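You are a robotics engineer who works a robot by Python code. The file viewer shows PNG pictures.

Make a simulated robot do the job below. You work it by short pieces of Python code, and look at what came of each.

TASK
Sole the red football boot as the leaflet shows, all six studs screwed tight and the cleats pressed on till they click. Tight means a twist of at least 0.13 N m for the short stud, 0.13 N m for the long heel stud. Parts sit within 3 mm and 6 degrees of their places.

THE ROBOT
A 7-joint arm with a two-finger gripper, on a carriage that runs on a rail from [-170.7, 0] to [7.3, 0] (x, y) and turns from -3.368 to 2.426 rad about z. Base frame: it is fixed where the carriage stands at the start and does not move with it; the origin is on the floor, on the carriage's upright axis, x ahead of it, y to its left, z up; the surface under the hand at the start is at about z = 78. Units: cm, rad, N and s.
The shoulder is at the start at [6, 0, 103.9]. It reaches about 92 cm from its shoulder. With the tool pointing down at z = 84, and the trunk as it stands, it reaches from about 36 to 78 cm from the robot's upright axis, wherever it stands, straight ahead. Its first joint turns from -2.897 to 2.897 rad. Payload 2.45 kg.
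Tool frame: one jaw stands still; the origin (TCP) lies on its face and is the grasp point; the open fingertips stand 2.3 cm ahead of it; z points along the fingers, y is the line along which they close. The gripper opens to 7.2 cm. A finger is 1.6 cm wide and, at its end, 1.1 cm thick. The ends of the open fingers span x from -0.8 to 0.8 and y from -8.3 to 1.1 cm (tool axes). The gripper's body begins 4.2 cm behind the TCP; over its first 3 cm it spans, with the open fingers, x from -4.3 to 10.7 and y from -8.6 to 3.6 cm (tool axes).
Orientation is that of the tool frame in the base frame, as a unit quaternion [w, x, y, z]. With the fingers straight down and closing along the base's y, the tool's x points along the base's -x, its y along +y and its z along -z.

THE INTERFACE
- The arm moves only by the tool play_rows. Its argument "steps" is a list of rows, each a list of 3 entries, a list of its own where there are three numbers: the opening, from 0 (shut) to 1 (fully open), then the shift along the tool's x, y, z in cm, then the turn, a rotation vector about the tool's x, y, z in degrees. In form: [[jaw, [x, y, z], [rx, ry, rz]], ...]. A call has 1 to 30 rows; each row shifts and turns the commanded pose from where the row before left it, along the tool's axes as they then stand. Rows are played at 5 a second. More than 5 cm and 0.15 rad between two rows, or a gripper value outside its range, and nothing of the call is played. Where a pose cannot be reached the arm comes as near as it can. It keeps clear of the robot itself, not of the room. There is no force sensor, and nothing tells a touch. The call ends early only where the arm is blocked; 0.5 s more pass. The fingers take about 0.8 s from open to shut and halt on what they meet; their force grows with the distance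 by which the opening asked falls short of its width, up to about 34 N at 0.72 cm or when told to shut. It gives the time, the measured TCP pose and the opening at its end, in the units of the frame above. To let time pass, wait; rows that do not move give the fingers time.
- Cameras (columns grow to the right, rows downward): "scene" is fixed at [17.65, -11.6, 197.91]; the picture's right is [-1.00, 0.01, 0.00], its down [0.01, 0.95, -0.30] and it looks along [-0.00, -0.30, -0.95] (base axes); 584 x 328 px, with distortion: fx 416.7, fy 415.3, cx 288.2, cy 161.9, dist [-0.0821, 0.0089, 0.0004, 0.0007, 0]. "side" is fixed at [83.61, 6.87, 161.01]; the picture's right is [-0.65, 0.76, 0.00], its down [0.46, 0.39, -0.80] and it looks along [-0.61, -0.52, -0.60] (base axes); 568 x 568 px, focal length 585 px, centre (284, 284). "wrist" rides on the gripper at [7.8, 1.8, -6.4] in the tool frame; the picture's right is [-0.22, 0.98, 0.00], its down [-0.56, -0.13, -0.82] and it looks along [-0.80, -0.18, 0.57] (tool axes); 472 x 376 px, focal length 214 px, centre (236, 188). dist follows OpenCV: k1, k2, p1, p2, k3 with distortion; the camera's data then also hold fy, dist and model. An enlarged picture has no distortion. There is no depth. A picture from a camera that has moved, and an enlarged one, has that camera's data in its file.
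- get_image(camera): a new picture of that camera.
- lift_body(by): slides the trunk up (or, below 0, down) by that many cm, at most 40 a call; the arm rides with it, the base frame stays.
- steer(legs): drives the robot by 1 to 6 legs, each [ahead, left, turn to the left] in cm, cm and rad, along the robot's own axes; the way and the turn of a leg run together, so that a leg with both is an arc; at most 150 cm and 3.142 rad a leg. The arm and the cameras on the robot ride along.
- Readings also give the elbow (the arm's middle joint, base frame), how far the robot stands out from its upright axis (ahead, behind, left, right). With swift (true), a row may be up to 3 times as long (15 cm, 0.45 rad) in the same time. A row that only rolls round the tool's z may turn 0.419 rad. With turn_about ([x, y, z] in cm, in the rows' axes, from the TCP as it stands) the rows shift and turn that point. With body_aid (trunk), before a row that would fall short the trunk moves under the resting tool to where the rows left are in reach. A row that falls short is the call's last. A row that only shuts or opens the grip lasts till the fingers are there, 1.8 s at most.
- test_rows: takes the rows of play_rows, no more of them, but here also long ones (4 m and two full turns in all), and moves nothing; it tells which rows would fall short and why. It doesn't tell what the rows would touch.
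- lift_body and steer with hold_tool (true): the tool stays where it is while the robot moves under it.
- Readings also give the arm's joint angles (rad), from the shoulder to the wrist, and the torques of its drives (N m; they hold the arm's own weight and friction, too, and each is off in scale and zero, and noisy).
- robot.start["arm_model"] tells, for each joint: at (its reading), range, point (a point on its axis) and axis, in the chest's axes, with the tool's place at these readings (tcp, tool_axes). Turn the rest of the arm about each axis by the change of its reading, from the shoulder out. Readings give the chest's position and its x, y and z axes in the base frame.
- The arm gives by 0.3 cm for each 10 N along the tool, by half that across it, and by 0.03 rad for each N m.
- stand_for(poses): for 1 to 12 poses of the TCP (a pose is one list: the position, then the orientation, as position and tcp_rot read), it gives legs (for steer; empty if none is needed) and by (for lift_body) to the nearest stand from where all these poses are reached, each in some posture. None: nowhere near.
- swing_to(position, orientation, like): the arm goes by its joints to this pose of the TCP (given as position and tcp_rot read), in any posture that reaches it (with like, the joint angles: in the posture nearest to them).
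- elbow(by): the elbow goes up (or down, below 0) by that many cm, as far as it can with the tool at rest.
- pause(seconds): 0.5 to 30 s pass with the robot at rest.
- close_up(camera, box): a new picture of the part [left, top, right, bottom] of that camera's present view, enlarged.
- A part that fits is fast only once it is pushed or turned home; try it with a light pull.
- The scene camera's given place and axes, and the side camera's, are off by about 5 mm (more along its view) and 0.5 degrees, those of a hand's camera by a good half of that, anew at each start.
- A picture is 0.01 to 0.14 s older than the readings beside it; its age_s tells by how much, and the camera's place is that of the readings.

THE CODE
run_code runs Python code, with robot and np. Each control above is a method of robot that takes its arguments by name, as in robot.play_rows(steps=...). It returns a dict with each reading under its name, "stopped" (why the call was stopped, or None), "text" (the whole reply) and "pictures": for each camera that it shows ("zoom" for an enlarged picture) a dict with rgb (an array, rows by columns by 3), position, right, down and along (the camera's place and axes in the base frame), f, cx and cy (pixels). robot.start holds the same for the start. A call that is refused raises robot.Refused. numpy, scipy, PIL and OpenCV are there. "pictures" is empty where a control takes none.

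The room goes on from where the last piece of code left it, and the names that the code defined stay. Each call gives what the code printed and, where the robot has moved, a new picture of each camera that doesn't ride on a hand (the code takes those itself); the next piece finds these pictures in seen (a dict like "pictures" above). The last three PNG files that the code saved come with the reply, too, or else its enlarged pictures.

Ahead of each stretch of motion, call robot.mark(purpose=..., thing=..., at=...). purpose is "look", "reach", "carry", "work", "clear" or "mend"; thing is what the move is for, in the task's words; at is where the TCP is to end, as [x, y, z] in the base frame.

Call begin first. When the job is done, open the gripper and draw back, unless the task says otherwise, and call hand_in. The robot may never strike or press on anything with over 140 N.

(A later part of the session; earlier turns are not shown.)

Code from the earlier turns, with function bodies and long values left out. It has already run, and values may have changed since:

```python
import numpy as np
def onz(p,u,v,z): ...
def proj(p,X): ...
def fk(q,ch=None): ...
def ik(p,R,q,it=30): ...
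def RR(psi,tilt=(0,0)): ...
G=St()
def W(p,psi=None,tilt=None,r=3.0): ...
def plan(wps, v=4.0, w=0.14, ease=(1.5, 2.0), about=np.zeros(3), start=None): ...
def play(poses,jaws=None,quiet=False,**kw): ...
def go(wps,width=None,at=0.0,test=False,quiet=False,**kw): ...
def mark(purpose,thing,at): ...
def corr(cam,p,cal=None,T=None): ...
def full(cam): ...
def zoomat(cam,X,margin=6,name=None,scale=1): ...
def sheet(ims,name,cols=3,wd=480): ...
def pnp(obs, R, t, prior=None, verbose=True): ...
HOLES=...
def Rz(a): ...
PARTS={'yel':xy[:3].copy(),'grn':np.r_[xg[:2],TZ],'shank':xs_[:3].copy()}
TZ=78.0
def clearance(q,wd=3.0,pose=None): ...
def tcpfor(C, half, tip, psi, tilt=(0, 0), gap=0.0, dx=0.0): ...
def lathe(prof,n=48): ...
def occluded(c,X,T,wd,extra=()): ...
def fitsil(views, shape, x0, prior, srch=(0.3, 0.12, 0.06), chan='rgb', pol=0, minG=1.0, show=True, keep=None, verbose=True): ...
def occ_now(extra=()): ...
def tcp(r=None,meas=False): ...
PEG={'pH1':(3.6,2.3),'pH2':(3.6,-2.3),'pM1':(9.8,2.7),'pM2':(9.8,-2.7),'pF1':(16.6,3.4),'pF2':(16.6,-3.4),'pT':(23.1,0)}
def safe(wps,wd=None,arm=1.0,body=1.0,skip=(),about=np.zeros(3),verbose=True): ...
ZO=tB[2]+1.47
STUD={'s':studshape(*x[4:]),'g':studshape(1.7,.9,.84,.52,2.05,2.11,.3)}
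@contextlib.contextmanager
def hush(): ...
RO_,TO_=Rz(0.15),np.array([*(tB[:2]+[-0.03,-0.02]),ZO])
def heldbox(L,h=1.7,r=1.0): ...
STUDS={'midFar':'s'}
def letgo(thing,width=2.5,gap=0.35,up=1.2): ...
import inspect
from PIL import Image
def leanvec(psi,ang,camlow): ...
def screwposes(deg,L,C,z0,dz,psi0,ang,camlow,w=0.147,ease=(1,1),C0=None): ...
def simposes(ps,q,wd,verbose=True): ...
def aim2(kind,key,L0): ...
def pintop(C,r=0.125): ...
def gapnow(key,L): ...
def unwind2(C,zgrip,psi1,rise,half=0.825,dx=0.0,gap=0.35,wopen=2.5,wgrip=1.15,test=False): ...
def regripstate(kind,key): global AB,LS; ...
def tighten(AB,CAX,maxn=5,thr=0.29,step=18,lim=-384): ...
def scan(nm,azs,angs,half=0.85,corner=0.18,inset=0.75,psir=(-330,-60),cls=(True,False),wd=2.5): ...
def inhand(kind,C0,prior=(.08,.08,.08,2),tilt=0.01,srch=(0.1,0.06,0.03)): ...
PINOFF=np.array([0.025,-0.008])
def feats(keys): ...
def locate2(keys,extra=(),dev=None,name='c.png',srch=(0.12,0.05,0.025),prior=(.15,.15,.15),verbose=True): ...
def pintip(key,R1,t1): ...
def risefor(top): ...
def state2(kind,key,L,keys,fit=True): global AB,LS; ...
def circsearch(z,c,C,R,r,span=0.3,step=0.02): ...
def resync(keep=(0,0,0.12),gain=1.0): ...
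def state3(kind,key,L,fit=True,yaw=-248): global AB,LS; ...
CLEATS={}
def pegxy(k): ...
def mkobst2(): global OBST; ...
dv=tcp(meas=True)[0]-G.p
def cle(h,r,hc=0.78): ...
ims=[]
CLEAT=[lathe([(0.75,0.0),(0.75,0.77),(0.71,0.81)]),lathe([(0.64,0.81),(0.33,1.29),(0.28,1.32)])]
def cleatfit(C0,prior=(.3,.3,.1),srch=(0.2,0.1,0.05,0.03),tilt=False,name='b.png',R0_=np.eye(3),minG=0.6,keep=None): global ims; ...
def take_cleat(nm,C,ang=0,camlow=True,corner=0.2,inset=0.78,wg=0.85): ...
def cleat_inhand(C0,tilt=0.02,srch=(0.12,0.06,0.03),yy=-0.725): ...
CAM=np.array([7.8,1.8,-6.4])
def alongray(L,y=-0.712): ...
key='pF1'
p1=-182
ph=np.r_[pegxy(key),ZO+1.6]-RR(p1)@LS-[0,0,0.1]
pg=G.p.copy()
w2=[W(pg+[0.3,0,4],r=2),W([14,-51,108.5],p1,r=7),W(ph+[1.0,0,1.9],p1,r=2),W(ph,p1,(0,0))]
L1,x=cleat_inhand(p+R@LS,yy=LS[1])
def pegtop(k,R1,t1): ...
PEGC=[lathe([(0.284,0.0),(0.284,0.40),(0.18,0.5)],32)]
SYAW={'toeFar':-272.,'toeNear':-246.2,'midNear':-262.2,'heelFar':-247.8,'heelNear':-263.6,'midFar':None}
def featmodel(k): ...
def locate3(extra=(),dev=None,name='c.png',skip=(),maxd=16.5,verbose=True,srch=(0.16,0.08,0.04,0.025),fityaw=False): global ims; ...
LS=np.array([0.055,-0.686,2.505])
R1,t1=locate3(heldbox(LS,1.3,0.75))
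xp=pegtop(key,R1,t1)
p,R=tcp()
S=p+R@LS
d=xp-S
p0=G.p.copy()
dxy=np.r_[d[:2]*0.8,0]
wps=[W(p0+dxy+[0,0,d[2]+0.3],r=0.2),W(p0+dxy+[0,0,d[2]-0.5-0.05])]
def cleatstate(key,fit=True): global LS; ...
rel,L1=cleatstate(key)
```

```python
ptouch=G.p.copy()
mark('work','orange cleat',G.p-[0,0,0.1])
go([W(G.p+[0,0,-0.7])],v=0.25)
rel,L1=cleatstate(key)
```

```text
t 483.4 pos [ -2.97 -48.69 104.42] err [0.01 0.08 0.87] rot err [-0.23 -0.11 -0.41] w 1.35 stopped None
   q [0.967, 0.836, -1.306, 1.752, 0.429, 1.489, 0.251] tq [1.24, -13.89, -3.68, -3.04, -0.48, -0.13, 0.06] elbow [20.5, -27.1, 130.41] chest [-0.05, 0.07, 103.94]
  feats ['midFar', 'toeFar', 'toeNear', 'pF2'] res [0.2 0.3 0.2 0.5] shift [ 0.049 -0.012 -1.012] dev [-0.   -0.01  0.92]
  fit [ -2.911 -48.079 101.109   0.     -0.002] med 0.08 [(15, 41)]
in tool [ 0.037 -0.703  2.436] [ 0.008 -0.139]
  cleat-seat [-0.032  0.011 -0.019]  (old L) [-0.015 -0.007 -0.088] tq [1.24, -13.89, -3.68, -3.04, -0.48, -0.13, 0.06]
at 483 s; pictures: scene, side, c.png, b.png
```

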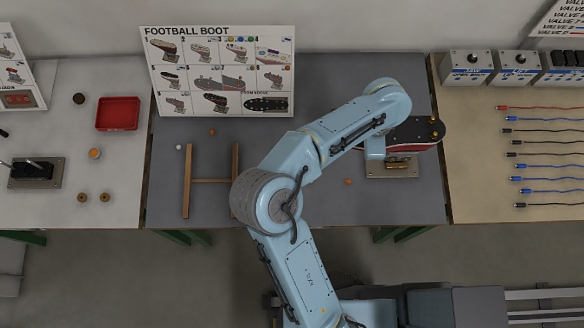

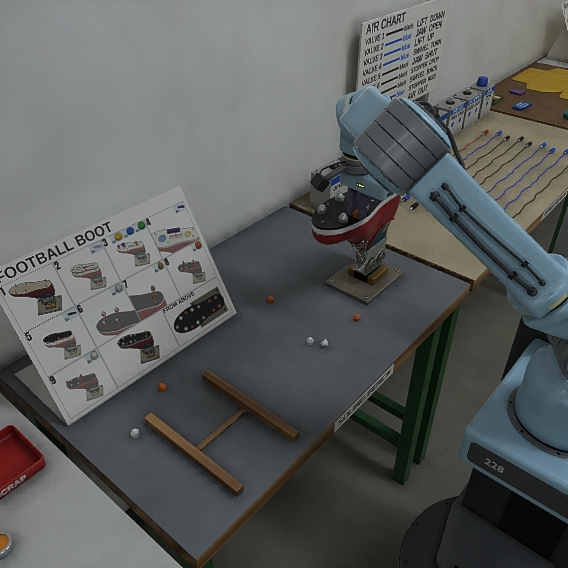

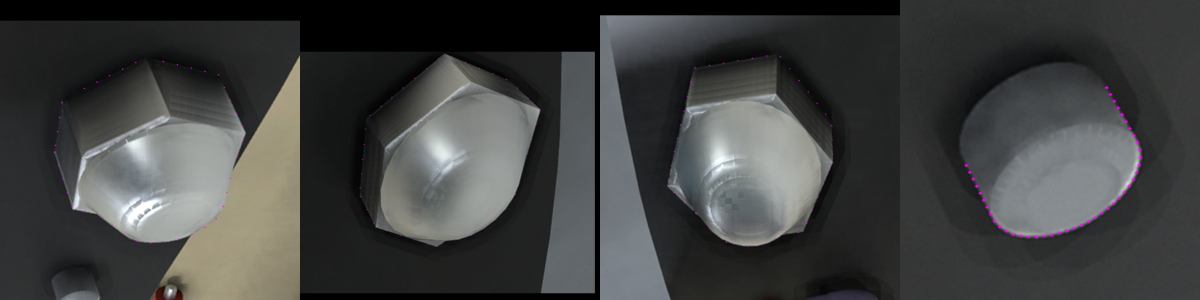

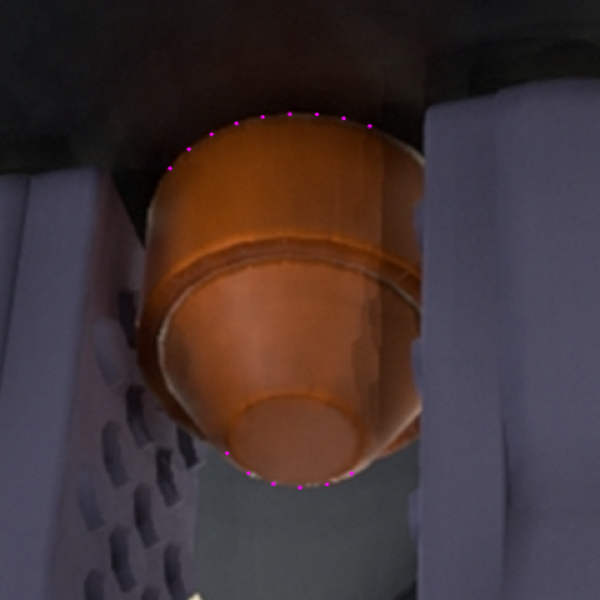

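```python
LS=L1.copy()
go([W(ptouch+[0,0,0.28])],v=0.4)
rel,L1=cleatstate(key)
```

```text
t 484.7 pos [ -2.99 -48.72 104.97] err [-0.01  0.05  0.44] rot err [-0.12 -0.11 -0.29] w 1.35 stopped None
   q [0.965, 0.827, -1.309, 1.747, 0.415, 1.496, 0.255] tq [1.02, -19.29, -7.47, -7.1, -0.17, 0.05, 0.12] elbow [20.75, -27.22, 130.48] chest [-0.06, 0.01, 103.93]
  feats ['midFar', 'toeFar', 'toeNear', 'pF2'] res [0.2 0.3 0.1 0.4] shift [ 0.045 -0.004 -0.442] dev [-0.02  0.02  0.46]
  fit [ -2.9   -48.092 102.113   0.001  -0.002] med 0.08 [(15, 41)]
in tool [ 0.05  -0.687  2.413] [ 0.042 -0.12 ]
  cleat-seat [-0.02  -0.012  0.416]  (old L) [-0.032  0.005  0.393] tq [1.02, -19.29, -7.47, -7.1, -0.17, 0.05, 0.12]
at 485 s; pictures: scene, side, c.png, b.png
```

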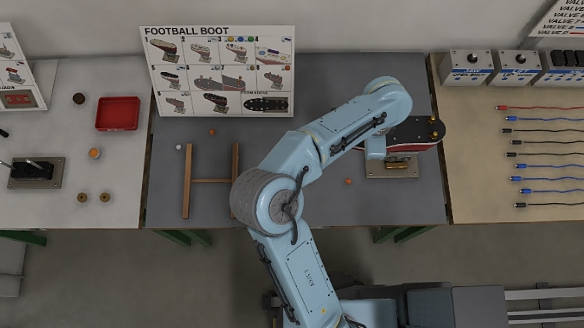

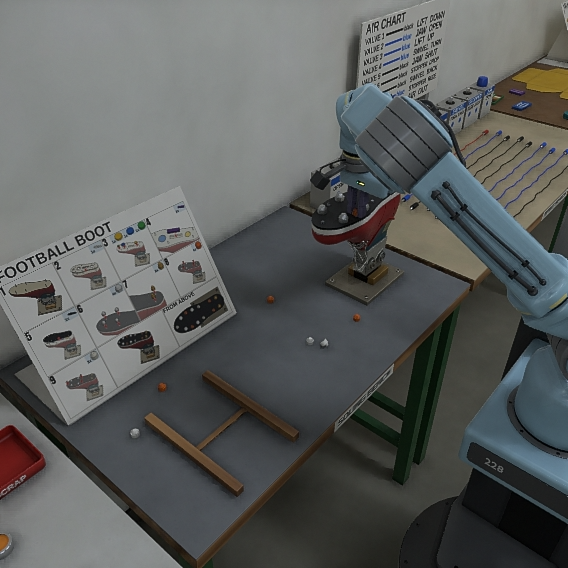

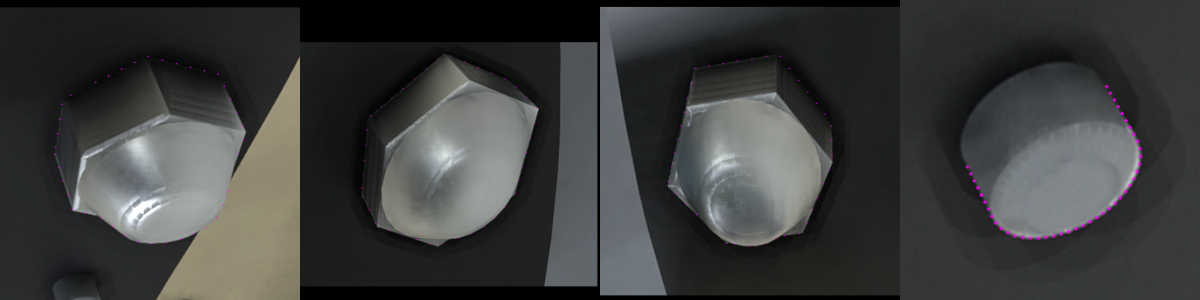

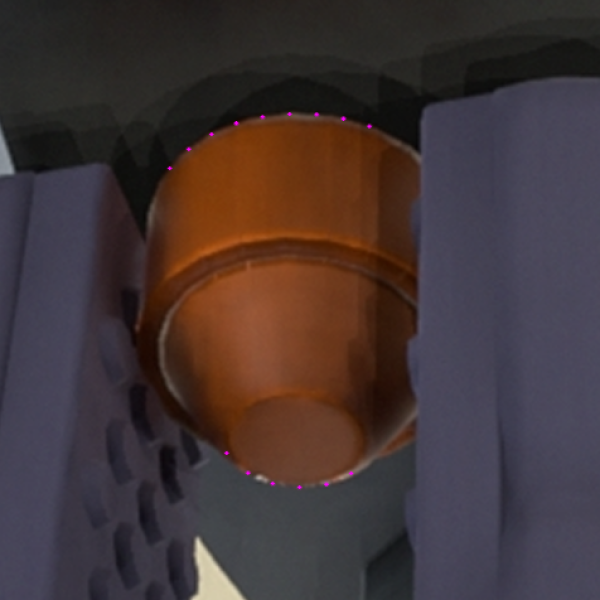

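```python
def jac(q):
    p,R,pts,axs=fk(np.array(q)); tip=p+R@[0,-0.7,2.3]; return np.array([np.cross(a,(tip-o)/100) for o,a in zip(pts,axs)])
J=jac(G.last['joint angles']); print(np.round(J,2))
T=[np.array(l[3]['joint torques']) for l in G.log[-4:]]
def force(t,t0,q=None):
    J=jac(q if q is not None else G.last['joint angles']); w=1/np.array([.6,.7,.5,.5,.25,.25,.1]); d=np.array(t)-t0
    return float((J[:,2]*w)@(d*w)/((J[:,2]*w)@(J[:,2]*w))), np.round(np.linalg.lstsq(J*w[:,None],d*w,rcond=None)[0],1)
for t in T: print(t,force(t,T[0]))
```

```text
[[-0.48  0.09  0.  ]
 [-0.01  0.01 -0.34]
 [ 0.33 -0.06 -0.26]
 [-0.04  0.33 -0.21]
 [ 0.12 -0.16 -0.  ]
 [ 0.18  0.04  0.  ]
 [ 0.01 -0.    0.  ]]
[ -0.06 -19.2   -7.77  -7.03  -0.11  -0.09   0.11] (0.0, array([0., 0., 0.]))
[  0.16 -18.74  -7.32  -5.91  -0.18  -0.14   0.07] (-2.5327218866487913, array([-0.2,  1.1, -2.3]))
[  1.24 -13.89  -3.68  -3.04  -0.48  -0.13   0.06] (-16.480781952414333, array([ -1.1,   1.8, -16.4]))
[  1.02 -19.29  -7.47  -7.1   -0.17   0.05   0.12] (-0.2564978493921131, array([-0.5,  0. , -0.5]))
at 485 s; pictures: none, as the robot has not moved
```

```python
LS=L1.copy(); T0=np.array(G.last['joint torques']); T0=(T0+T[0])/2
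zc=G.p[2]-0.41; p0=G.p.copy(); z2=np.zeros(2)
def zrows(zs,xy=None): return [(np.r_[G.p[:2] if xy is None else xy,z_],G.psi,G.tilt.copy()) for z_ in zs]
mark('mend','orange cleat',np.r_[p0[:2],zc])
r=play(zrows([zc+0.7,zc+0.9,zc+0.9,zc+0.6,zc+0.25,zc-0.1,zc-0.6,zc-1.05,zc-1.05,zc-0.6,zc-0.2]))
rel,L1=cleatstate(key); print(force(r['joint torques'],T0))
```

```text
t 487.1 pos [ -3.01 -48.78 104.5 ] err [-0.03 -0.01  0.58] rot err [-0.   -0.23 -0.41] w 1.35 stopped None
   q [0.97, 0.833, -1.299, 1.751, 0.421, 1.489, 0.258] tq [0.23, -18.16, -6.54, -6.97, 0.22, -0.39, 0.1] elbow [20.35, -27.38, 130.45] chest [-0.06, 0.06, 103.89]
  feats ['midFar', 'toeFar', 'toeNear', 'pF2'] res [0.2 0.4 0.1 0.5] shift [ 0.053 -0.015 -0.591] dev [-0.01  0.    0.55]
  fit [ -2.915 -48.076 101.52    0.004  -0.003] med 0.1 [(15, 41)]
in tool [ 0.029 -0.693  2.399] [ 0.212 -0.165]
  cleat-seat [-0.043  0.016 -0.03 ]  (old L) [-0.021  0.009 -0.044] tq [0.23, -18.16, -6.54, -6.97, 0.22, -0.39, 0.1]
(-2.916006719476938, array([-0.6, -2.7, -4.1]))
at 487 s; pictures: scene, side, c.png, b.png
```

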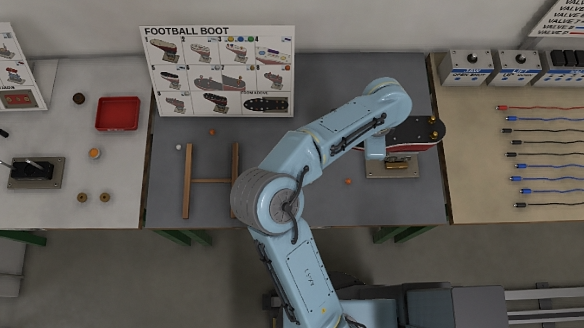

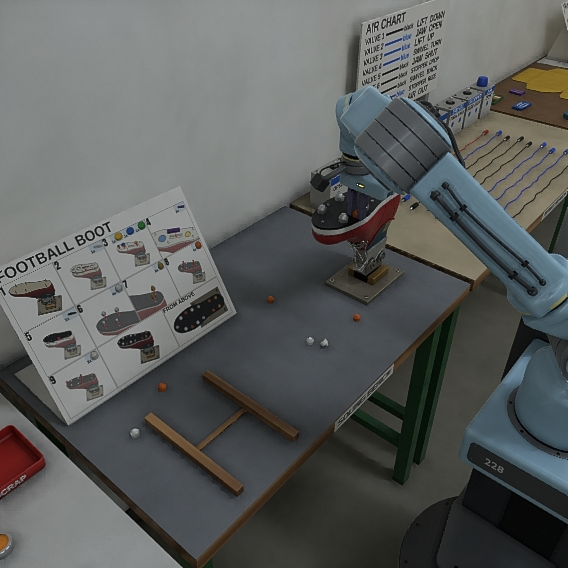

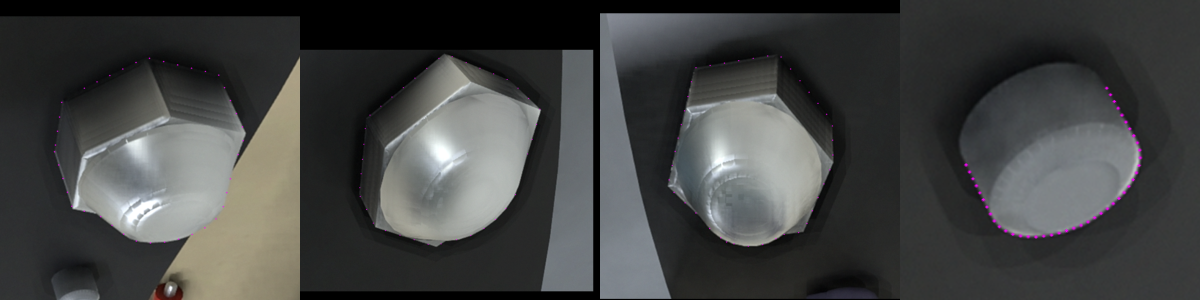

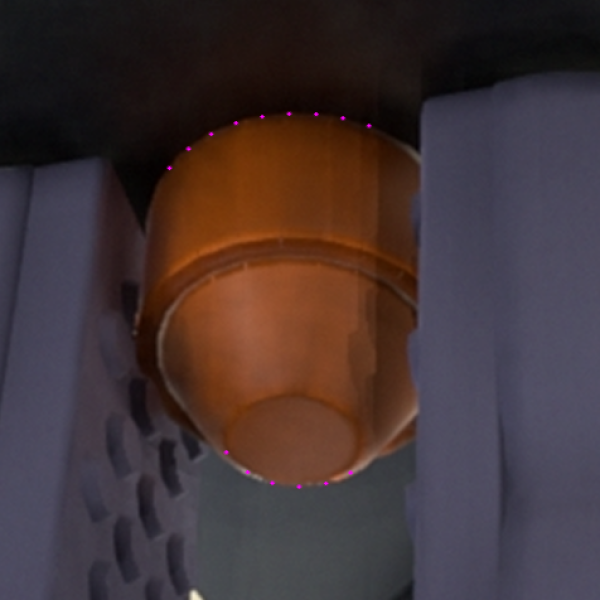

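```python
LS=L1.copy()
mark('work','orange cleat',G.p)
r=play(zrows([G.p[2]+0.14,G.p[2]+0.28]))
rel,L1=cleatstate(key); print(force(r['joint torques'],T0))
```

```text
t 487.7 pos [ -3.01 -48.79 104.5 ] err [-0.03 -0.02  0.3 ] rot err [-0.01 -0.46 -0.41] w 1.35 stopped None
   q [0.972, 0.831, -1.297, 1.751, 0.421, 1.489, 0.257] tq [1.03, -20.75, -9.09, -8.8, 0.09, -0.47, 0.11] elbow [19.93, -27.16, 130.44] chest [-0.04, 0.03, 103.91]
  feats ['midFar', 'toeFar', 'toeNear', 'pF2'] res [0.1 0.5 0.  0.4] shift [ 0.057 -0.016 -0.308] dev [-0.04  0.    0.28]
  fit [ -2.899 -48.079 101.811   0.005  -0.004] med 0.1 [(15, 41)]
in tool [ 0.037 -0.691  2.387] [ 0.277 -0.215]
  cleat-seat [-0.033  0.013 -0.02 ]  (old L) [-0.042  0.015 -0.032] tq [1.03, -20.75, -9.09, -8.8, 0.09, -0.47, 0.11]
(5.842514715284924, array([-1.8, -2.9,  4.1]))
at 488 s; pictures: scene, side, c.png, b.png
```

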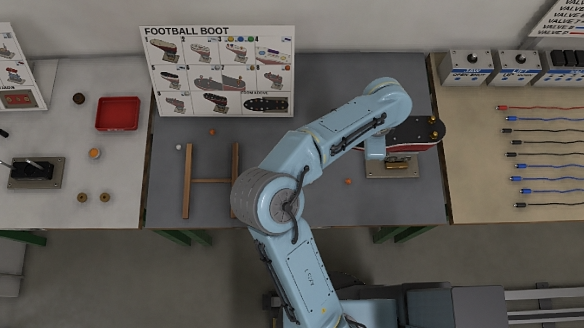

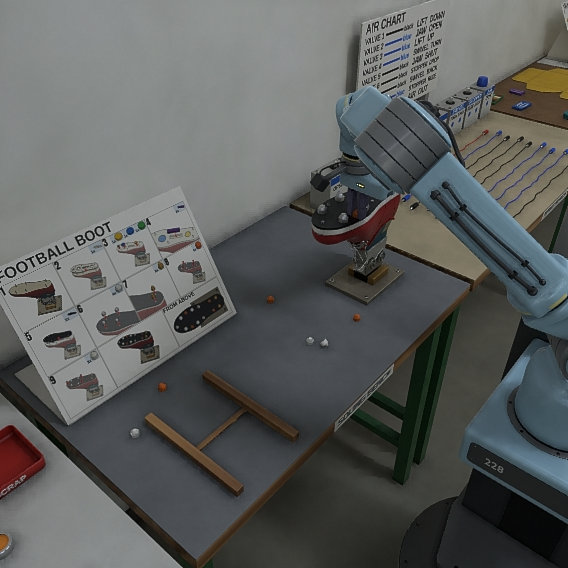

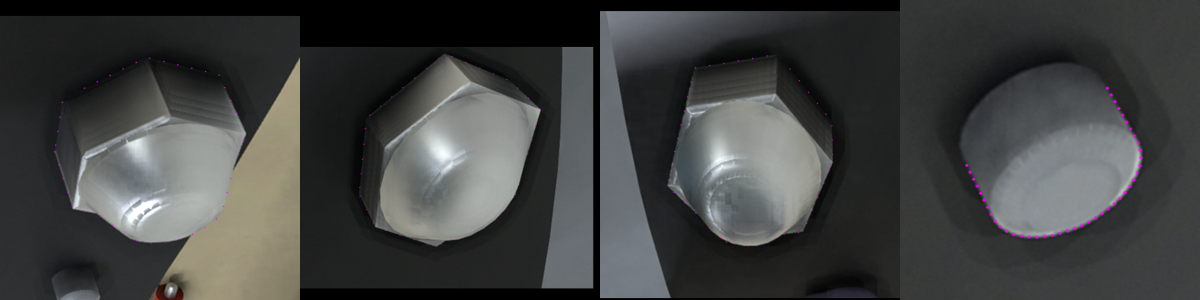

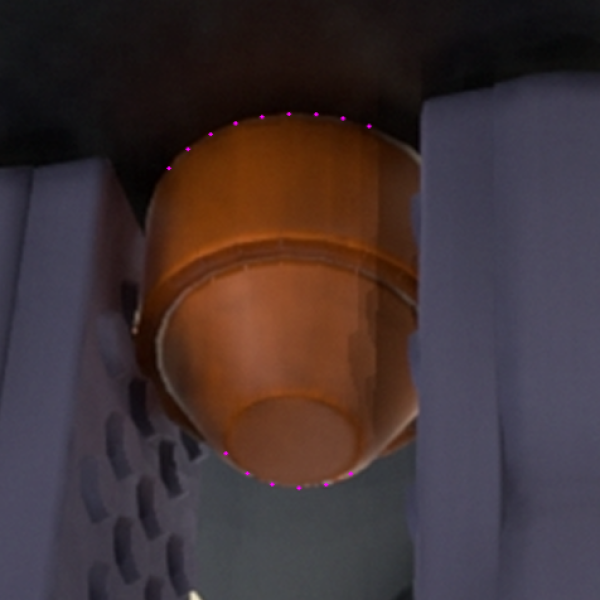

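```python
letgo('orange cleat',width=2.2,gap=0.35,up=1.7)
CLEATS[key]='o'; SKIPPEG=None; mkobst2(); resync(keep=(0,0,0.05))
scan('o1',(-30,0,20),(0,8,12),half=0.75,cls=(True,),wd=2.3)
scan('o3',(30,45,60,75),(20,25,30),half=0.75,cls=(True,),wd=2.3,inset=0.3)
```

```text
resync [-0.03 -0.13  0.32]
Traceback (most recent call last):
  File "code165", line 3, in <module>
    scan('o1',(-30,0,20),(0,8,12),half=0.75,cls=(True,),wd=2.3)
    ~~~~^^^^^^^^^^^^^^^^^^^^^^^^^^^^^^^^^^^^^^^^^^^^^^^^^^^^^^^
  File "code115", line 13, in scan
    for p,ps_,t in fine: q=ik(p,RR(ps_,t),q)
                           ~~^^^^^^^^^^^^^^^
  File "code15", line 26, in ik
    J=jac(q);J[:3]/=30; dq=J.T@np.linalg.solve(J@J.T+1e-4*np.eye(6),e); q+=dq*min(1,0.3/np.abs(dq).max())
                                               ~~~~~^~~~~~~~~~~~~~~
ValueError: operands could not be broadcast together with shapes (7,7) (6,6)
at 489 s; pictures: scene, side
```

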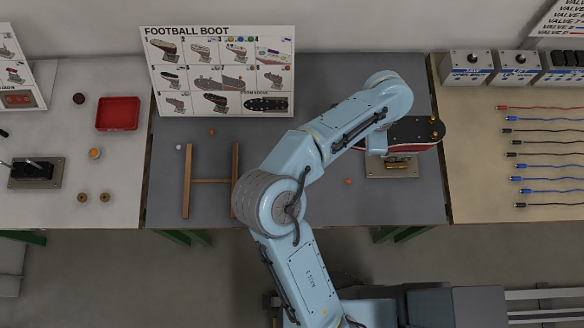

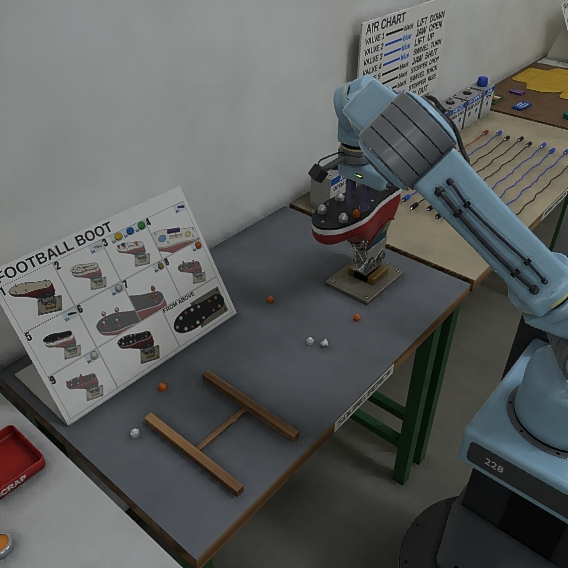

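```python
def jac(q):
    p,R,pts,axs=fk(q); return np.vstack([np.cross(axs,p-pts).T,axs.T])
def jtip(q):
    p,R,pts,axs=fk(np.array(q)); tip=p+R@[0,-0.7,2.3]; return np.array([np.cross(a,(tip-o)/100) for o,a in zip(pts,axs)])
def force(t,t0,q=None):
    J=jtip(q if q is not None else G.last['joint angles']); w=1/np.array([.6,.7,.5,.5,.25,.25,.1]); d=np.array(t)-t0
    return round(float((J[:,2]*w)@(d*w)/((J[:,2]*w)@(J[:,2]*w))),1), np.round(np.linalg.lstsq(J*w[:,None],d*w,rcond=None)[0],1)
print(G.last['joint torques'],force(G.last['joint torques'],T0))
scan('o1',(-30,0,20),(0,8,12),half=0.75,cls=(True,),wd=2.3)
scan('o3',(30,45,60,75),(20,25,30),half=0.75,cls=(True,),wd=2.3,inset=0.3)
```

```text
[0.79, -19.19, -7.35, -6.98, -0.14, 0.01, 0.1] (-0.6, array([-0.1, -0. , -0.6]))
-30 True 0 -210 {'fore': 2.2, 'wrist': 3.1, 'body': 0.5} 0.59 0.0   parts {}
-30 True 8 -210 {'fore': 4.5, 'body': 0.2} 0.55 0.0   parts {}
-30 True 12 -210 {'wrist': 4.4, 'body': 0.2} 0.53 0.0   parts {}
0 True 0 -180 {'fore': 2.4, 'wrist': 3.4, 'body': 2.7} 0.67 0.0   parts {}
0 True 8 -180 {'fore': 4.6, 'wrist': 4.8, 'body': 2.2} 0.63 0.0   parts {}
0 True 12 -180 {'body': 1.9} 0.61 0.0   parts {}
20 True 0 -160 {'fore': 2.4, 'wrist': 3.5} 0.72 0.0   parts {}
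20 True 8 -160 {'fore': 4.2, 'wrist': 4.1, 'body': 4.5} 0.7 0.0   parts {}
20 True 12 -160 {'wrist': 4.5, 'body': 4.2} 0.68 0.0   parts {}
30 True 20 -150 {'fore': 1.0, 'wrist': -0.3, 'flange': 1.2, 'body': 2.1, 'fing': 1.7} 0.44 0.0   parts {}
30 True 25 -150 {'fore': 2.4, 'wrist': 1.0, 'flange': 2.4, 'body': 2.6, 'fing': 1.7} 0.41 0.0   parts {'w3': 2.5}
30 True 30 -150 {'fore': 3.8, 'wrist': 2.4, 'flange': 3.7, 'body': 2.8, 'fing': 1.8} 0.39 0.0   parts {'w3': 1.8}
45 True 20 -135 {'fore': 2.1, 'wrist': 0.6, 'flange': 2.0, 'body': 2.3, 'fing': 1.3} 0.39 0.0   parts {}
45 True 25 -135 {'fore': 3.6, 'wrist': 2.1, 'flange': 3.4, 'body': 2.9, 'fing': 1.3} 0.35 0.0   parts {}
45 True 30 -135 {'wrist': 3.6, 'flange': 4.5, 'body': 2.8, 'fing': 1.4} 0.32 0.0   parts {}
60 True 20 -120 {'fore': 2.9, 'wrist': 1.5, 'flange': 2.5, 'body': 2.2, 'fing': 1.0} 0.35 0.0   parts {}
60 True 25 -120 {'fore': 4.5, 'wrist': 3.1, 'flange': 3.7, 'body': 2.8, 'fing': 1.0} 0.3 0.0   parts {}
60 True 30 -120 {'wrist': 4.7, 'flange': 4.6, 'body': 2.8, 'fing': 1.0} 0.26 0.0   parts {}
75 True 20 -105 {'fore': 3.4, 'wrist': 2.1, 'flange': 2.6, 'body': 2.2, 'fing': 0.6} 0.32 0.0   parts {}
75 True 25 -105 {'wrist': 3.8, 'flange': 3.7, 'body': 2.7, 'fing': 0.6} 0.27 0.0   parts {}
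75 True 30 -105 {'flange': 4.6, 'body': 2.8, 'fing': 0.6} 0.23 0.0   parts {}
at 489 s; pictures: none, as the robot has not moved
```

```python
nm='o1'; C=PARTS[nm]*[1,1,0]+[0,0,TZ]; psi=-165; ANG,CL=0,True
pg=tcpfor(C,0.75,0.25,psi,gap=0.3); pre=pg+[0,0,1.9]
wps=[W(G.p+[1.5,-1,1.9],G.psi,r=2),W([11.5,-61.5,108],psi,r=6),W(pre+[2.0,0.0,11],psi,r=5),W(pre,psi,(0,0))]
print(len(plan(wps,v=3.6,w=0.147))); safe(wps+[W(pg)],2.3,skip=[nm],arm=1.5,body=1.5)
mark('reach','orange cleat',pg); go(wps,width=2.5,v=3.5,w=0.147,ease=(1.5,3))
dv=tcp(meas=True)[0]-G.p; x=cleatfit(C-dv); print(dv,x-C+dv)
```

```text
14
  n 31 {'fore': (2.4, 30), 'wrist': (3.5, 29), 'flange': (5.6, 30), 'body': (1.4, 25), 'fing': (1.5, 0)} q [ 1.12  1.35 -1.    1.22  0.75  1.35  0.33] lim [1.75 0.71 1.26 0.89 2.11 1.11 2.66]
   parts {}
Traceback (most recent call last):
  File "code168", line 4, in <module>
    print(len(plan(wps,v=3.6,w=0.147))); safe(wps+[W(pg)],2.3,skip=[nm],arm=1.5,body=1.5)
                                         ~~~~^^^^^^^^^^^^^^^^^^^^^^^^^^^^^^^^^^^^^^^^^^^^
  File "code55", line 10, in safe
    if min(v[0] for k,v in worst.items() if k not in('fing','body'))<arm or worst['body'][0]<body or lim.min()<0.03: raise RuntimeError('too close')
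                                                                                                                     ^^^^^^^^^^^^^^^^^^^^^^^^^^^^^^^
RuntimeError: too close
at 489 s; pictures: none, as the robot has not moved
```

```python
psi=-158
pg=tcpfor(C,0.75,0.25,psi,gap=0.3); pre=pg+[0,0,1.9]
wps=[W(G.p+[1.5,-1,1.9],G.psi,r=2),W([10,-61.5,108],psi,r=6),W(pre+[1.2,0.0,11],psi,r=5),W(pre,psi,(0,0))]
print(len(plan(wps,v=3.6,w=0.147))); safe(wps+[W(pg)],2.3,skip=[nm],arm=1.5,body=1.5)
mark('reach','orange cleat',pg); go(wps,width=2.5,v=3.5,w=0.147,ease=(1.5,3))
dv=tcp(meas=True)[0]-G.p; x=cleatfit(C-dv); print(dv,x-C+dv)
```

```text
14
  n 30 {'fore': (2.4, 29), 'wrist': (3.5, 28), 'flange': (5.6, 29), 'body': (1.1, 17), 'fing': (1.5, 0)} q [ 1.13  1.33 -0.96  1.22  0.73  1.32  0.23] lim [1.74 0.73 1.26 0.89 2.14 1.14 2.7 ]
   parts {}
Traceback (most recent call last):
  File "code169", line 4, in <module>
    print(len(plan(wps,v=3.6,w=0.147))); safe(wps+[W(pg)],2.3,skip=[nm],arm=1.5,body=1.5)
                                         ~~~~^^^^^^^^^^^^^^^^^^^^^^^^^^^^^^^^^^^^^^^^^^^^
  File "code55", line 10, in safe
    if min(v[0] for k,v in worst.items() if k not in('fing','body'))<arm or worst['body'][0]<body or lim.min()<0.03: raise RuntimeError('too close')
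                                                                                                                     ^^^^^^^^^^^^^^^^^^^^^^^^^^^^^^^
RuntimeError: too close
at 489 s; pictures: none, as the robot has not moved
```

```python
def pathclear(wps,wd,start=None,q=None):
    fine=plan(wps,v=2.0,w=0.1,ease=(0,0),start=start); q=np.array(G.last['joint angles']) if q is None else q; a=b=99
    for p,ps_,t in fine:
        q=ik(p,RR(ps_,t),q); c=clearance(q,wd); a=min(a,min(v for k,v in c.items() if k not in('fing','body'))); b=min(b,c['body'])
    return round(a,1),round(b,1)
res=[]
for psi in (-170,-162):
  pg=tcpfor(C,0.75,0.25,psi,gap=0.3); pre=pg+[0,0,1.9]
  for v1 in ([10,-63.5],[12,-62.5],[9,-65]):
    for v2 in ([0.5,-0.5],[1.2,0],[1,-1],[0,0]):
        wps=[W(G.p+[1.5,-1,1.9],G.psi,r=2),W([*v1,108],psi,r=5),W(pre+[*v2,11],psi,r=5),W(pre,psi,(0,0))]
        res.append((pathclear(wps+[W(pg)],2.5),psi,v1,v2))
for r_ in sorted(res,key=lambda r:-r[0][1])[:6]: print(r_)
```

```text
((np.float64(2.4), np.float64(1.8)), -162, [10, -63.5], [1, -1])
((np.float64(2.4), np.float64(1.8)), -162, [12, -62.5], [1, -1])
((np.float64(2.4), np.float64(1.8)), -162, [9, -65], [1, -1])
((np.float64(2.4), np.float64(1.6)), -170, [10, -63.5], [1, -1])
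((np.float64(2.4), np.float64(1.5)), -170, [12, -62.5], [1, -1])
((np.float64(2.4), np.float64(1.5)), -170, [9, -65], [1, -1])
at 489 s; pictures: none, as the robot has not moved
```

```python
psi=-162
pg=tcpfor(C,0.75,0.25,psi,gap=0.3); pre=pg+[0,0,1.9]
wps=[W(G.p+[1.5,-1,1.9],G.psi,r=2),W([10,-63.5,108],psi,r=5),W(pre+[1,-1,11],psi,r=5),W(pre,psi,(0,0))]
safe(wps+[W(pg)],2.5,skip=[nm],arm=1.5,body=1.5)
mark('reach','orange cleat',pg); go(wps,width=2.5,v=3.2,w=0.147,ease=(1.5,3))
dv=tcp(meas=True)[0]-G.p; x=cleatfit(C-dv); print(dv,x-C+dv)
```

```text
n 31 {'fore': (2.4, 30), 'wrist': (3.5, 29), 'flange': (5.6, 30), 'body': (1.7, 25), 'fing': (1.5, 0)} q [ 1.12  1.34 -0.98  1.22  0.74  1.33  0.29] lim [1.74 0.72 1.26 0.89 2.12 1.07 2.7 ]
   parts {}
t 492.6 pos [  6.37 -64.04  82.56] err [-0.11  0.14  0.11] rot err [ 0.11  0.02 -0.17] w 2.52 stopped None
   q [1.117, 1.306, -0.99, 1.236, 0.707, 1.353, 0.281] tq [0.09, -28.72, -7.92, -4.7, -0.16, -0.06, 0.09] elbow [20.27, -37.07, 112.47] chest [0.01, -0.07, 103.94]
  fit [  6.173 -63.401  77.919] med 0.22 [(36, 40)]
[-0.113  0.171  0.09 ] [-0.097 -0.049  0.009]
at 493 s; pictures: scene, side, b.png
```

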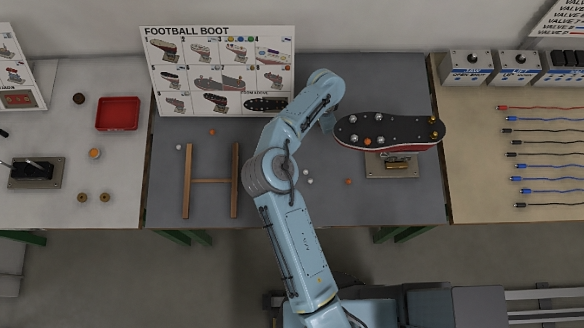

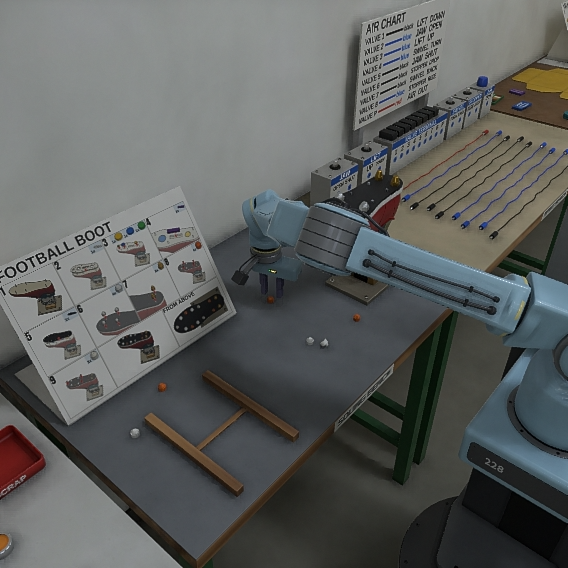

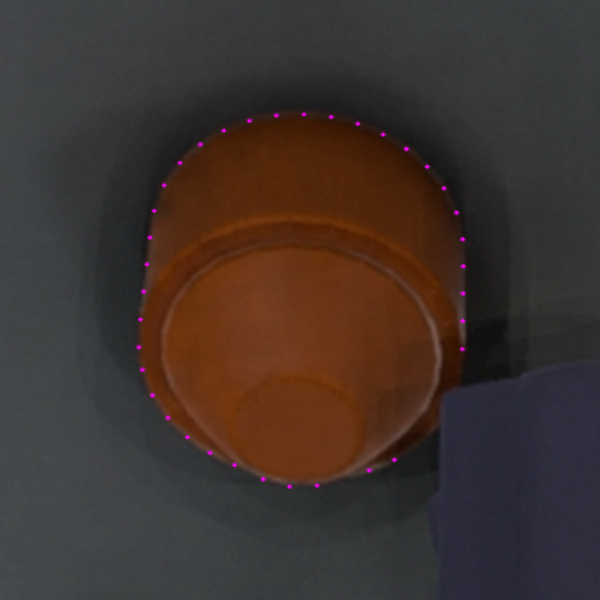

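```python
s_=inspect.getsource(take_cleat).replace("W(tgt-RR(psi,tl)[:,2]*1.0,psi,tl,r=0.5)","W(tgt+RR(psi,tl)@[0,0.12,-0.9],psi,tl,r=0.5)").replace("G.psi,0.1,corner","G.psi,0.12,corner"); exec(s_)
Cs=x[:3].copy(); take_cleat(nm,Cs,corner=0.25); LS,x=cleat_inhand(Cs,yy=-0.70); print(tcp(meas=True)[0]-G.p)
assert 1.25<G.last['width']<1.5 and abs(LS[0])<0.3 and 2.4<LS[2]<2.8
LS=(LS+alongray(LS,-0.70))/2
key='pF2'; SKIPPEG=key; mkobst2()
p1=-175; ph=np.r_[pegxy(key),ZO+1.5]-RR(p1)@LS; pg=G.p.copy()
w2=[W(pg+[0.3,-0.3,4],r=2),W(pg+[1.2,-1.2,13],r=4),W([9,-63.5,108.5],G.psi,r=4),W(ph+[0.8,-0.7,1.9],p1,r=2),W(ph,p1,(0,0))]
q=safe(w2,arm=1.5,body=1.5); print(len(plan(w2,v=3.3,w=0.147,ease=(2,3.5))))
```

```text
t 495.1 pos [  6.34 -64.02  80.64] err [-0.1   0.21  0.17] rot err [ 0.11  0.02 -0.17] w 1.39 stopped None
   q [1.124, 1.335, -0.976, 1.225, 0.733, 1.326, 0.288] tq [0.49, -28.58, -8.0, -4.95, -0.11, -0.05, 0.09] elbow [20.4, -37.43, 111.14] chest [0.01, -0.07, 103.94]
  fit [  6.227 -63.546  77.873   0.001   0.001] med 0.08 [(17, 41)]
in tool [ 0.004 -0.712  2.597] [0.068 0.071]
[-0.069  0.169  0.173]
  n 28 {'fore': (2.6, 0), 'wrist': (3.7, 0), 'flange': (5.7, 0), 'body': (1.9, 4), 'fing': (1.7, 27)} q [ 1.1   0.88 -1.19  1.45  0.34  1.63  0.23] lim [1.74 0.74 1.37 1.03 2.15 1.04 2.7 ]
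   parts {}
16
at 495 s; pictures: scene, side, b.png
```

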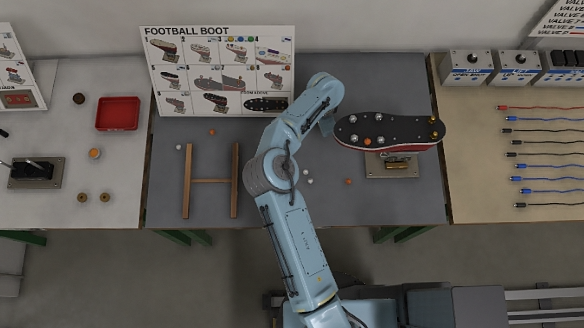

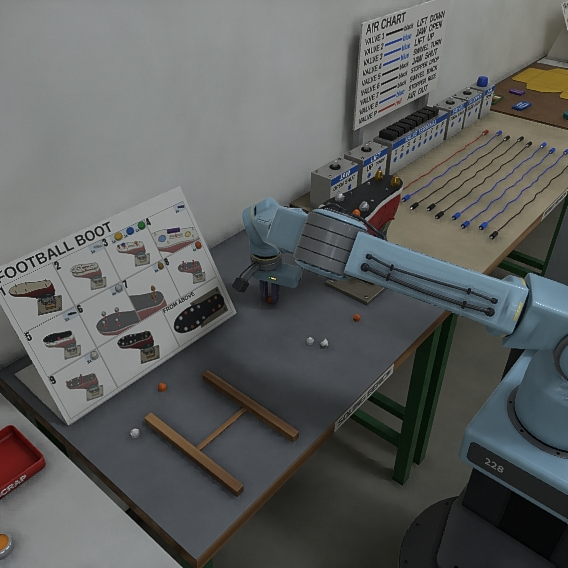

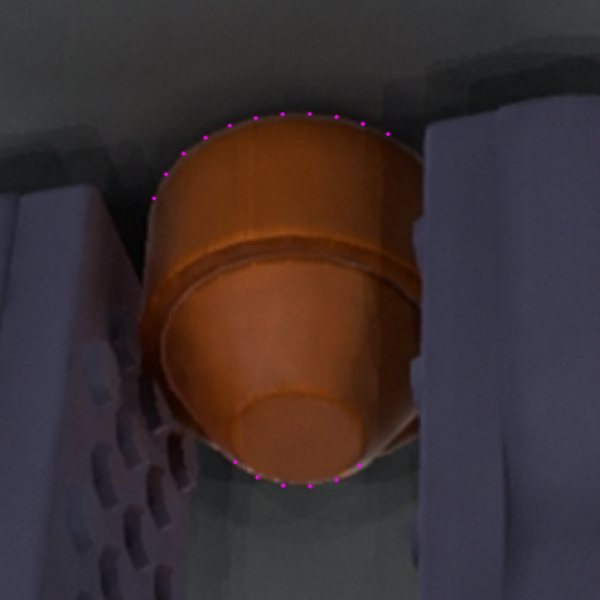

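```python
mark('carry','orange cleat',ph-[0,0,1.5]); go(w2,v=3.3,w=0.147,ease=(2,3.5))
def cleataim(key):
    global LS,T0
    p,R=tcp(); L1,x=cleat_inhand(p+R@LS,yy=LS[1],srch=(0.1,0.05,0.03)); LS=L1; T0=np.array(G.last['joint torques'])
    R1,t1=locate3(heldbox(LS,1.3,0.75)); xp=pegtop(key,R1,t1); off=p+R@LS-xp+[0,0,0.5]; print('peg',xp,'cleat-seat',off); return off
off=cleataim(key)
```

```text
t 498.7 pos [ -2.92 -55.36 106.22] err [-0.04  0.22  0.01] rot err [-0.    0.11  0.04] w 1.39 stopped None
   q [1.093, 0.89, -1.213, 1.461, 0.347, 1.632, 0.218] tq [0.77, -21.91, -7.48, -6.64, -0.07, -0.11, 0.05] elbow [17.83, -30.33, 128.32] chest [0.01, -0.07, 103.98]
  fit [ -2.975 -54.862 103.6     0.005   0.046] med 0.13 [(17, 41)]
in tool [-0.027 -0.727  2.614] [0.274 2.63 ]
   {'toeFar': array([-0.008,  0.012]), 'toeNear': array([ 0.003, -0.025]), 'pF1': array([-0.005,  0.002]), 'pF2': array([0.013, 0.03 ])}
  feats ['toeFar', 'toeNear', 'pF1', 'pF2'] res [0.3 0.9 1.4 0.6] shift [ 0.031 -0.153 -0.074] dev [-0.07  0.19  0.01]
peg [ -2.89  -55.029 102.561] cleat-seat [-0.084  0.167  1.539]
at 499 s; pictures: scene, side, b.png, c.png
```

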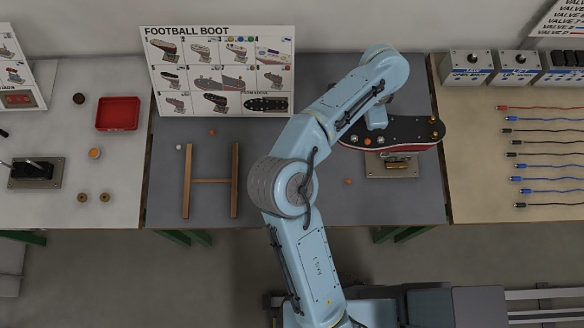

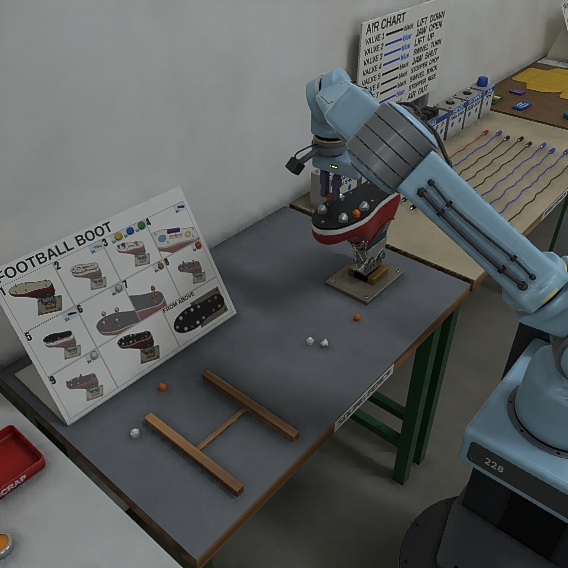

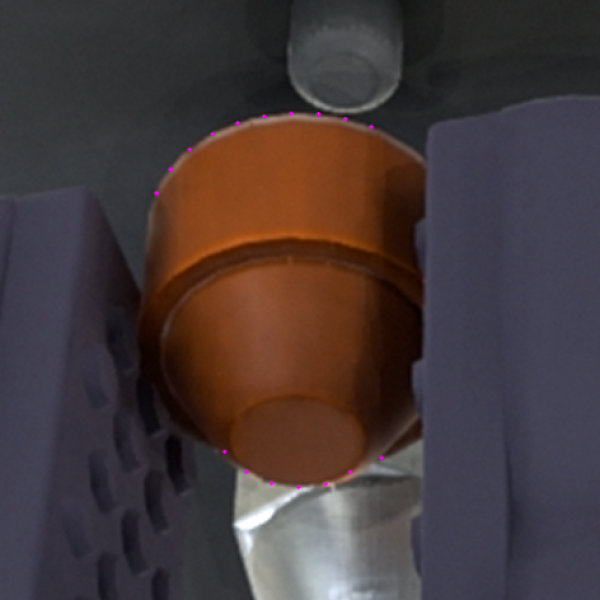

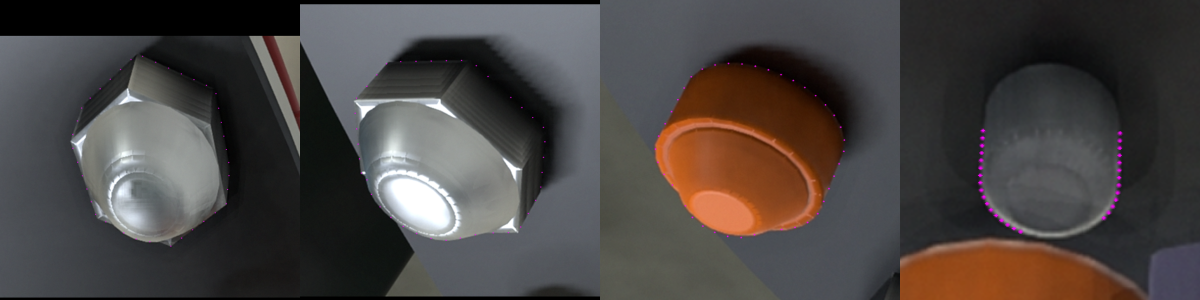

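```python
LS=np.array([0.02,-0.706,2.58])
def seton(off,gain=0.85):
    p0=G.p.copy(); dxy=np.r_[-off[:2]*gain,0]
    wps=[W(p0+dxy+[0,0,-off[2]+0.8],r=0.2),W(p0+dxy+[0,0,-off[2]+0.02])]; safe(wps,verbose=False); go(wps,v=0.5,quiet=True)
def cstate(key,fit=True):
    global LS
    p,R=tcp(); R1,t1=locate3(heldbox(LS,1.3,0.75),skip=[key],verbose=False); L=LS
    if fit: L,x=cleat_inhand(p+R@LS,yy=LS[1],srch=(0.1,0.05,0.03),tilt=0.004)
    s=pegtop(key,R1,t1)-[0,0,0.5]; rel=p+R@L-s; F=force(G.last['joint torques'],T0)
    print('  cleat-seat',rel,' (old L)',p+R@LS-s,'F',F,'hand z',round(p[2]-s[2],3)); return rel,L,F[0],p[2]-s[2]
def presshome(rel,thing,depth=1.0,back=0.22):
    zc=G.p[2]-max(rel[2],0); mark('work',thing,np.r_[G.p[:2],zc])
    return play(zrows([zc-0.15,zc-0.6,zc-depth,zc-depth,zc-0.6,zc-back]),quiet=True)
seton(np.array([-0.037,0.147,1.57])); rel,L1,F,hz=cstate(key)
assert np.abs(rel[:2]).max()<0.09 and rel[2]<0.3
presshome(rel,'orange cleat'); rel,L1,F,hz=cstate(key)
```

```text
feats ['toeFar', 'toeNear', 'pF1'] res [0.2 0.8 0.6] shift [ 0.006 -0.151 -0.164] dev [-0.02  0.13  0.08]
  fit [ -2.906 -54.998 102.072  -0.      0.   ] med 0.08 [(16, 40)]
in tool [ 0.01  -0.714  2.591] [-0.002  0.003]
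  cleat-seat [0.007 0.031 0.095]  (old L) [0.018 0.024 0.106] F (-0.5, array([0.9, 1.2, 0. ])) hand z 2.686
  feats ['toeFar', 'toeNear', 'pF1'] res [0.1 0.7 0.6] shift [ 0.013 -0.128 -0.144] dev [-0.01  0.08  0.15]
  fit [ -2.943 -55.091 101.821   0.     -0.   ] med 0.38 [(11, 41)]
in tool [-0.036 -0.625  2.527] [ 0.004 -0.01 ]
  cleat-seat [-0.036 -0.086 -0.176]  (old L) [ 0.012 -0.    -0.229] F (0.2, array([0.9, 1. , 0.7])) hand z 2.352
at 501 s; pictures: scene, side, c.png, b.png
```

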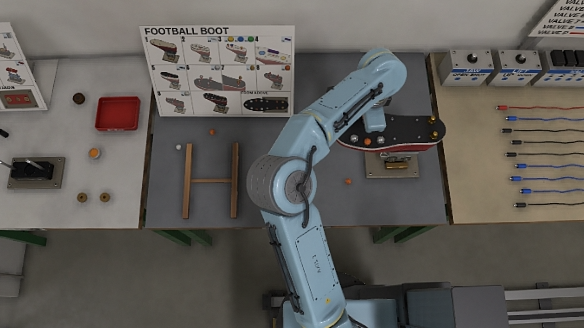

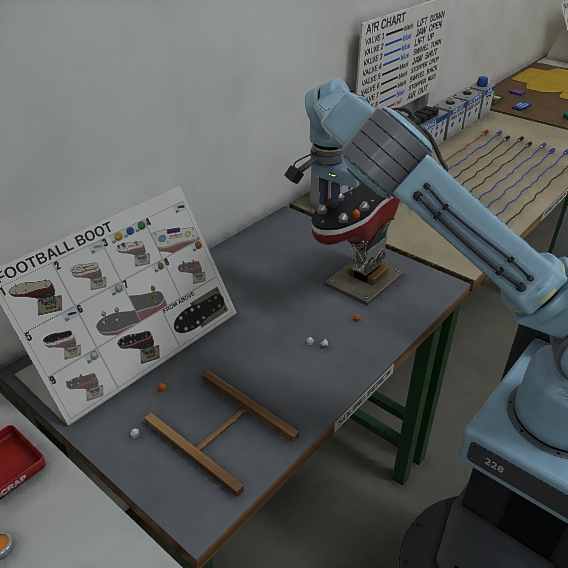

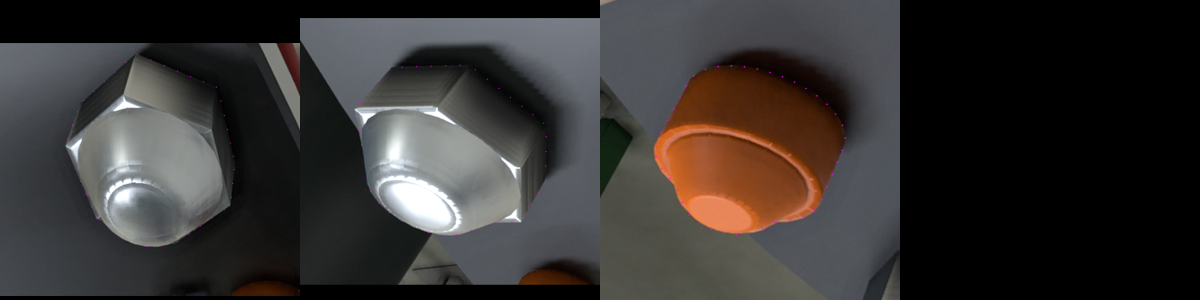

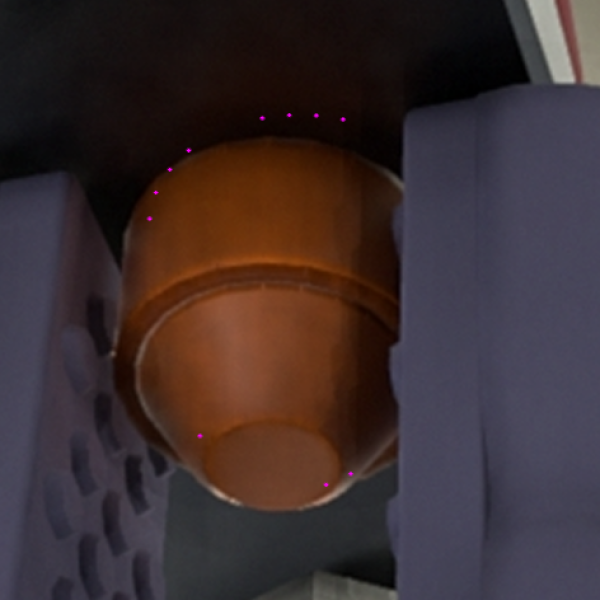

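```python
LS=np.array([0.02,-0.706,2.36]); rel,L1,F,hz=cstate(key)
def lightpull(key,F,hz,want=5.0):
    d=(want-F)/33; play(zrows([G.p[2]+d/2,G.p[2]+d]),quiet=True); rel,L1,F1,hz1=cstate(key); print('pull',round(d,2),'hand rose',round(hz1-hz,3),'F',F1); return rel,F1,hz1-hz
rel,F1,rose=lightpull(key,F,hz)
```

```text
feats ['toeFar', 'toeNear', 'pF1'] res [0.1 0.7 0.6] shift [ 0.013 -0.129 -0.143] dev [-0.01  0.08  0.15]
  fit [ -2.917 -54.994 101.989  -0.      0.   ] med 0.09 [(15, 40)]
in tool [-0.002 -0.72   2.36 ] [-0.004  0.001]
  cleat-seat [-0.011  0.012 -0.01 ]  (old L) [ 0.012  0.    -0.01 ] F (0.2, array([0.9, 1. , 0.7])) hand z 2.351
  feats ['toeFar', 'toeNear', 'midNear', 'pF1'] res [0.  0.6 0.6 1.6] shift [ 0.017 -0.126  0.006] dev [ 0.02  0.11 -0.06]
  fit [ -2.915 -54.991 102.135  -0.      0.   ] med 0.1 [(15, 40)]
in tool [-0.002 -0.72   2.36 ] [-0.004  0.001]
  cleat-seat [-0.012  0.012 -0.008]  (old L) [ 0.011  0.001 -0.008] F (4.8, array([1.3, 0.9, 5.5])) hand z 2.352
pull 0.15 hand rose 0.001 F 4.8
at 502 s; pictures: scene, side, c.png, b.png
```

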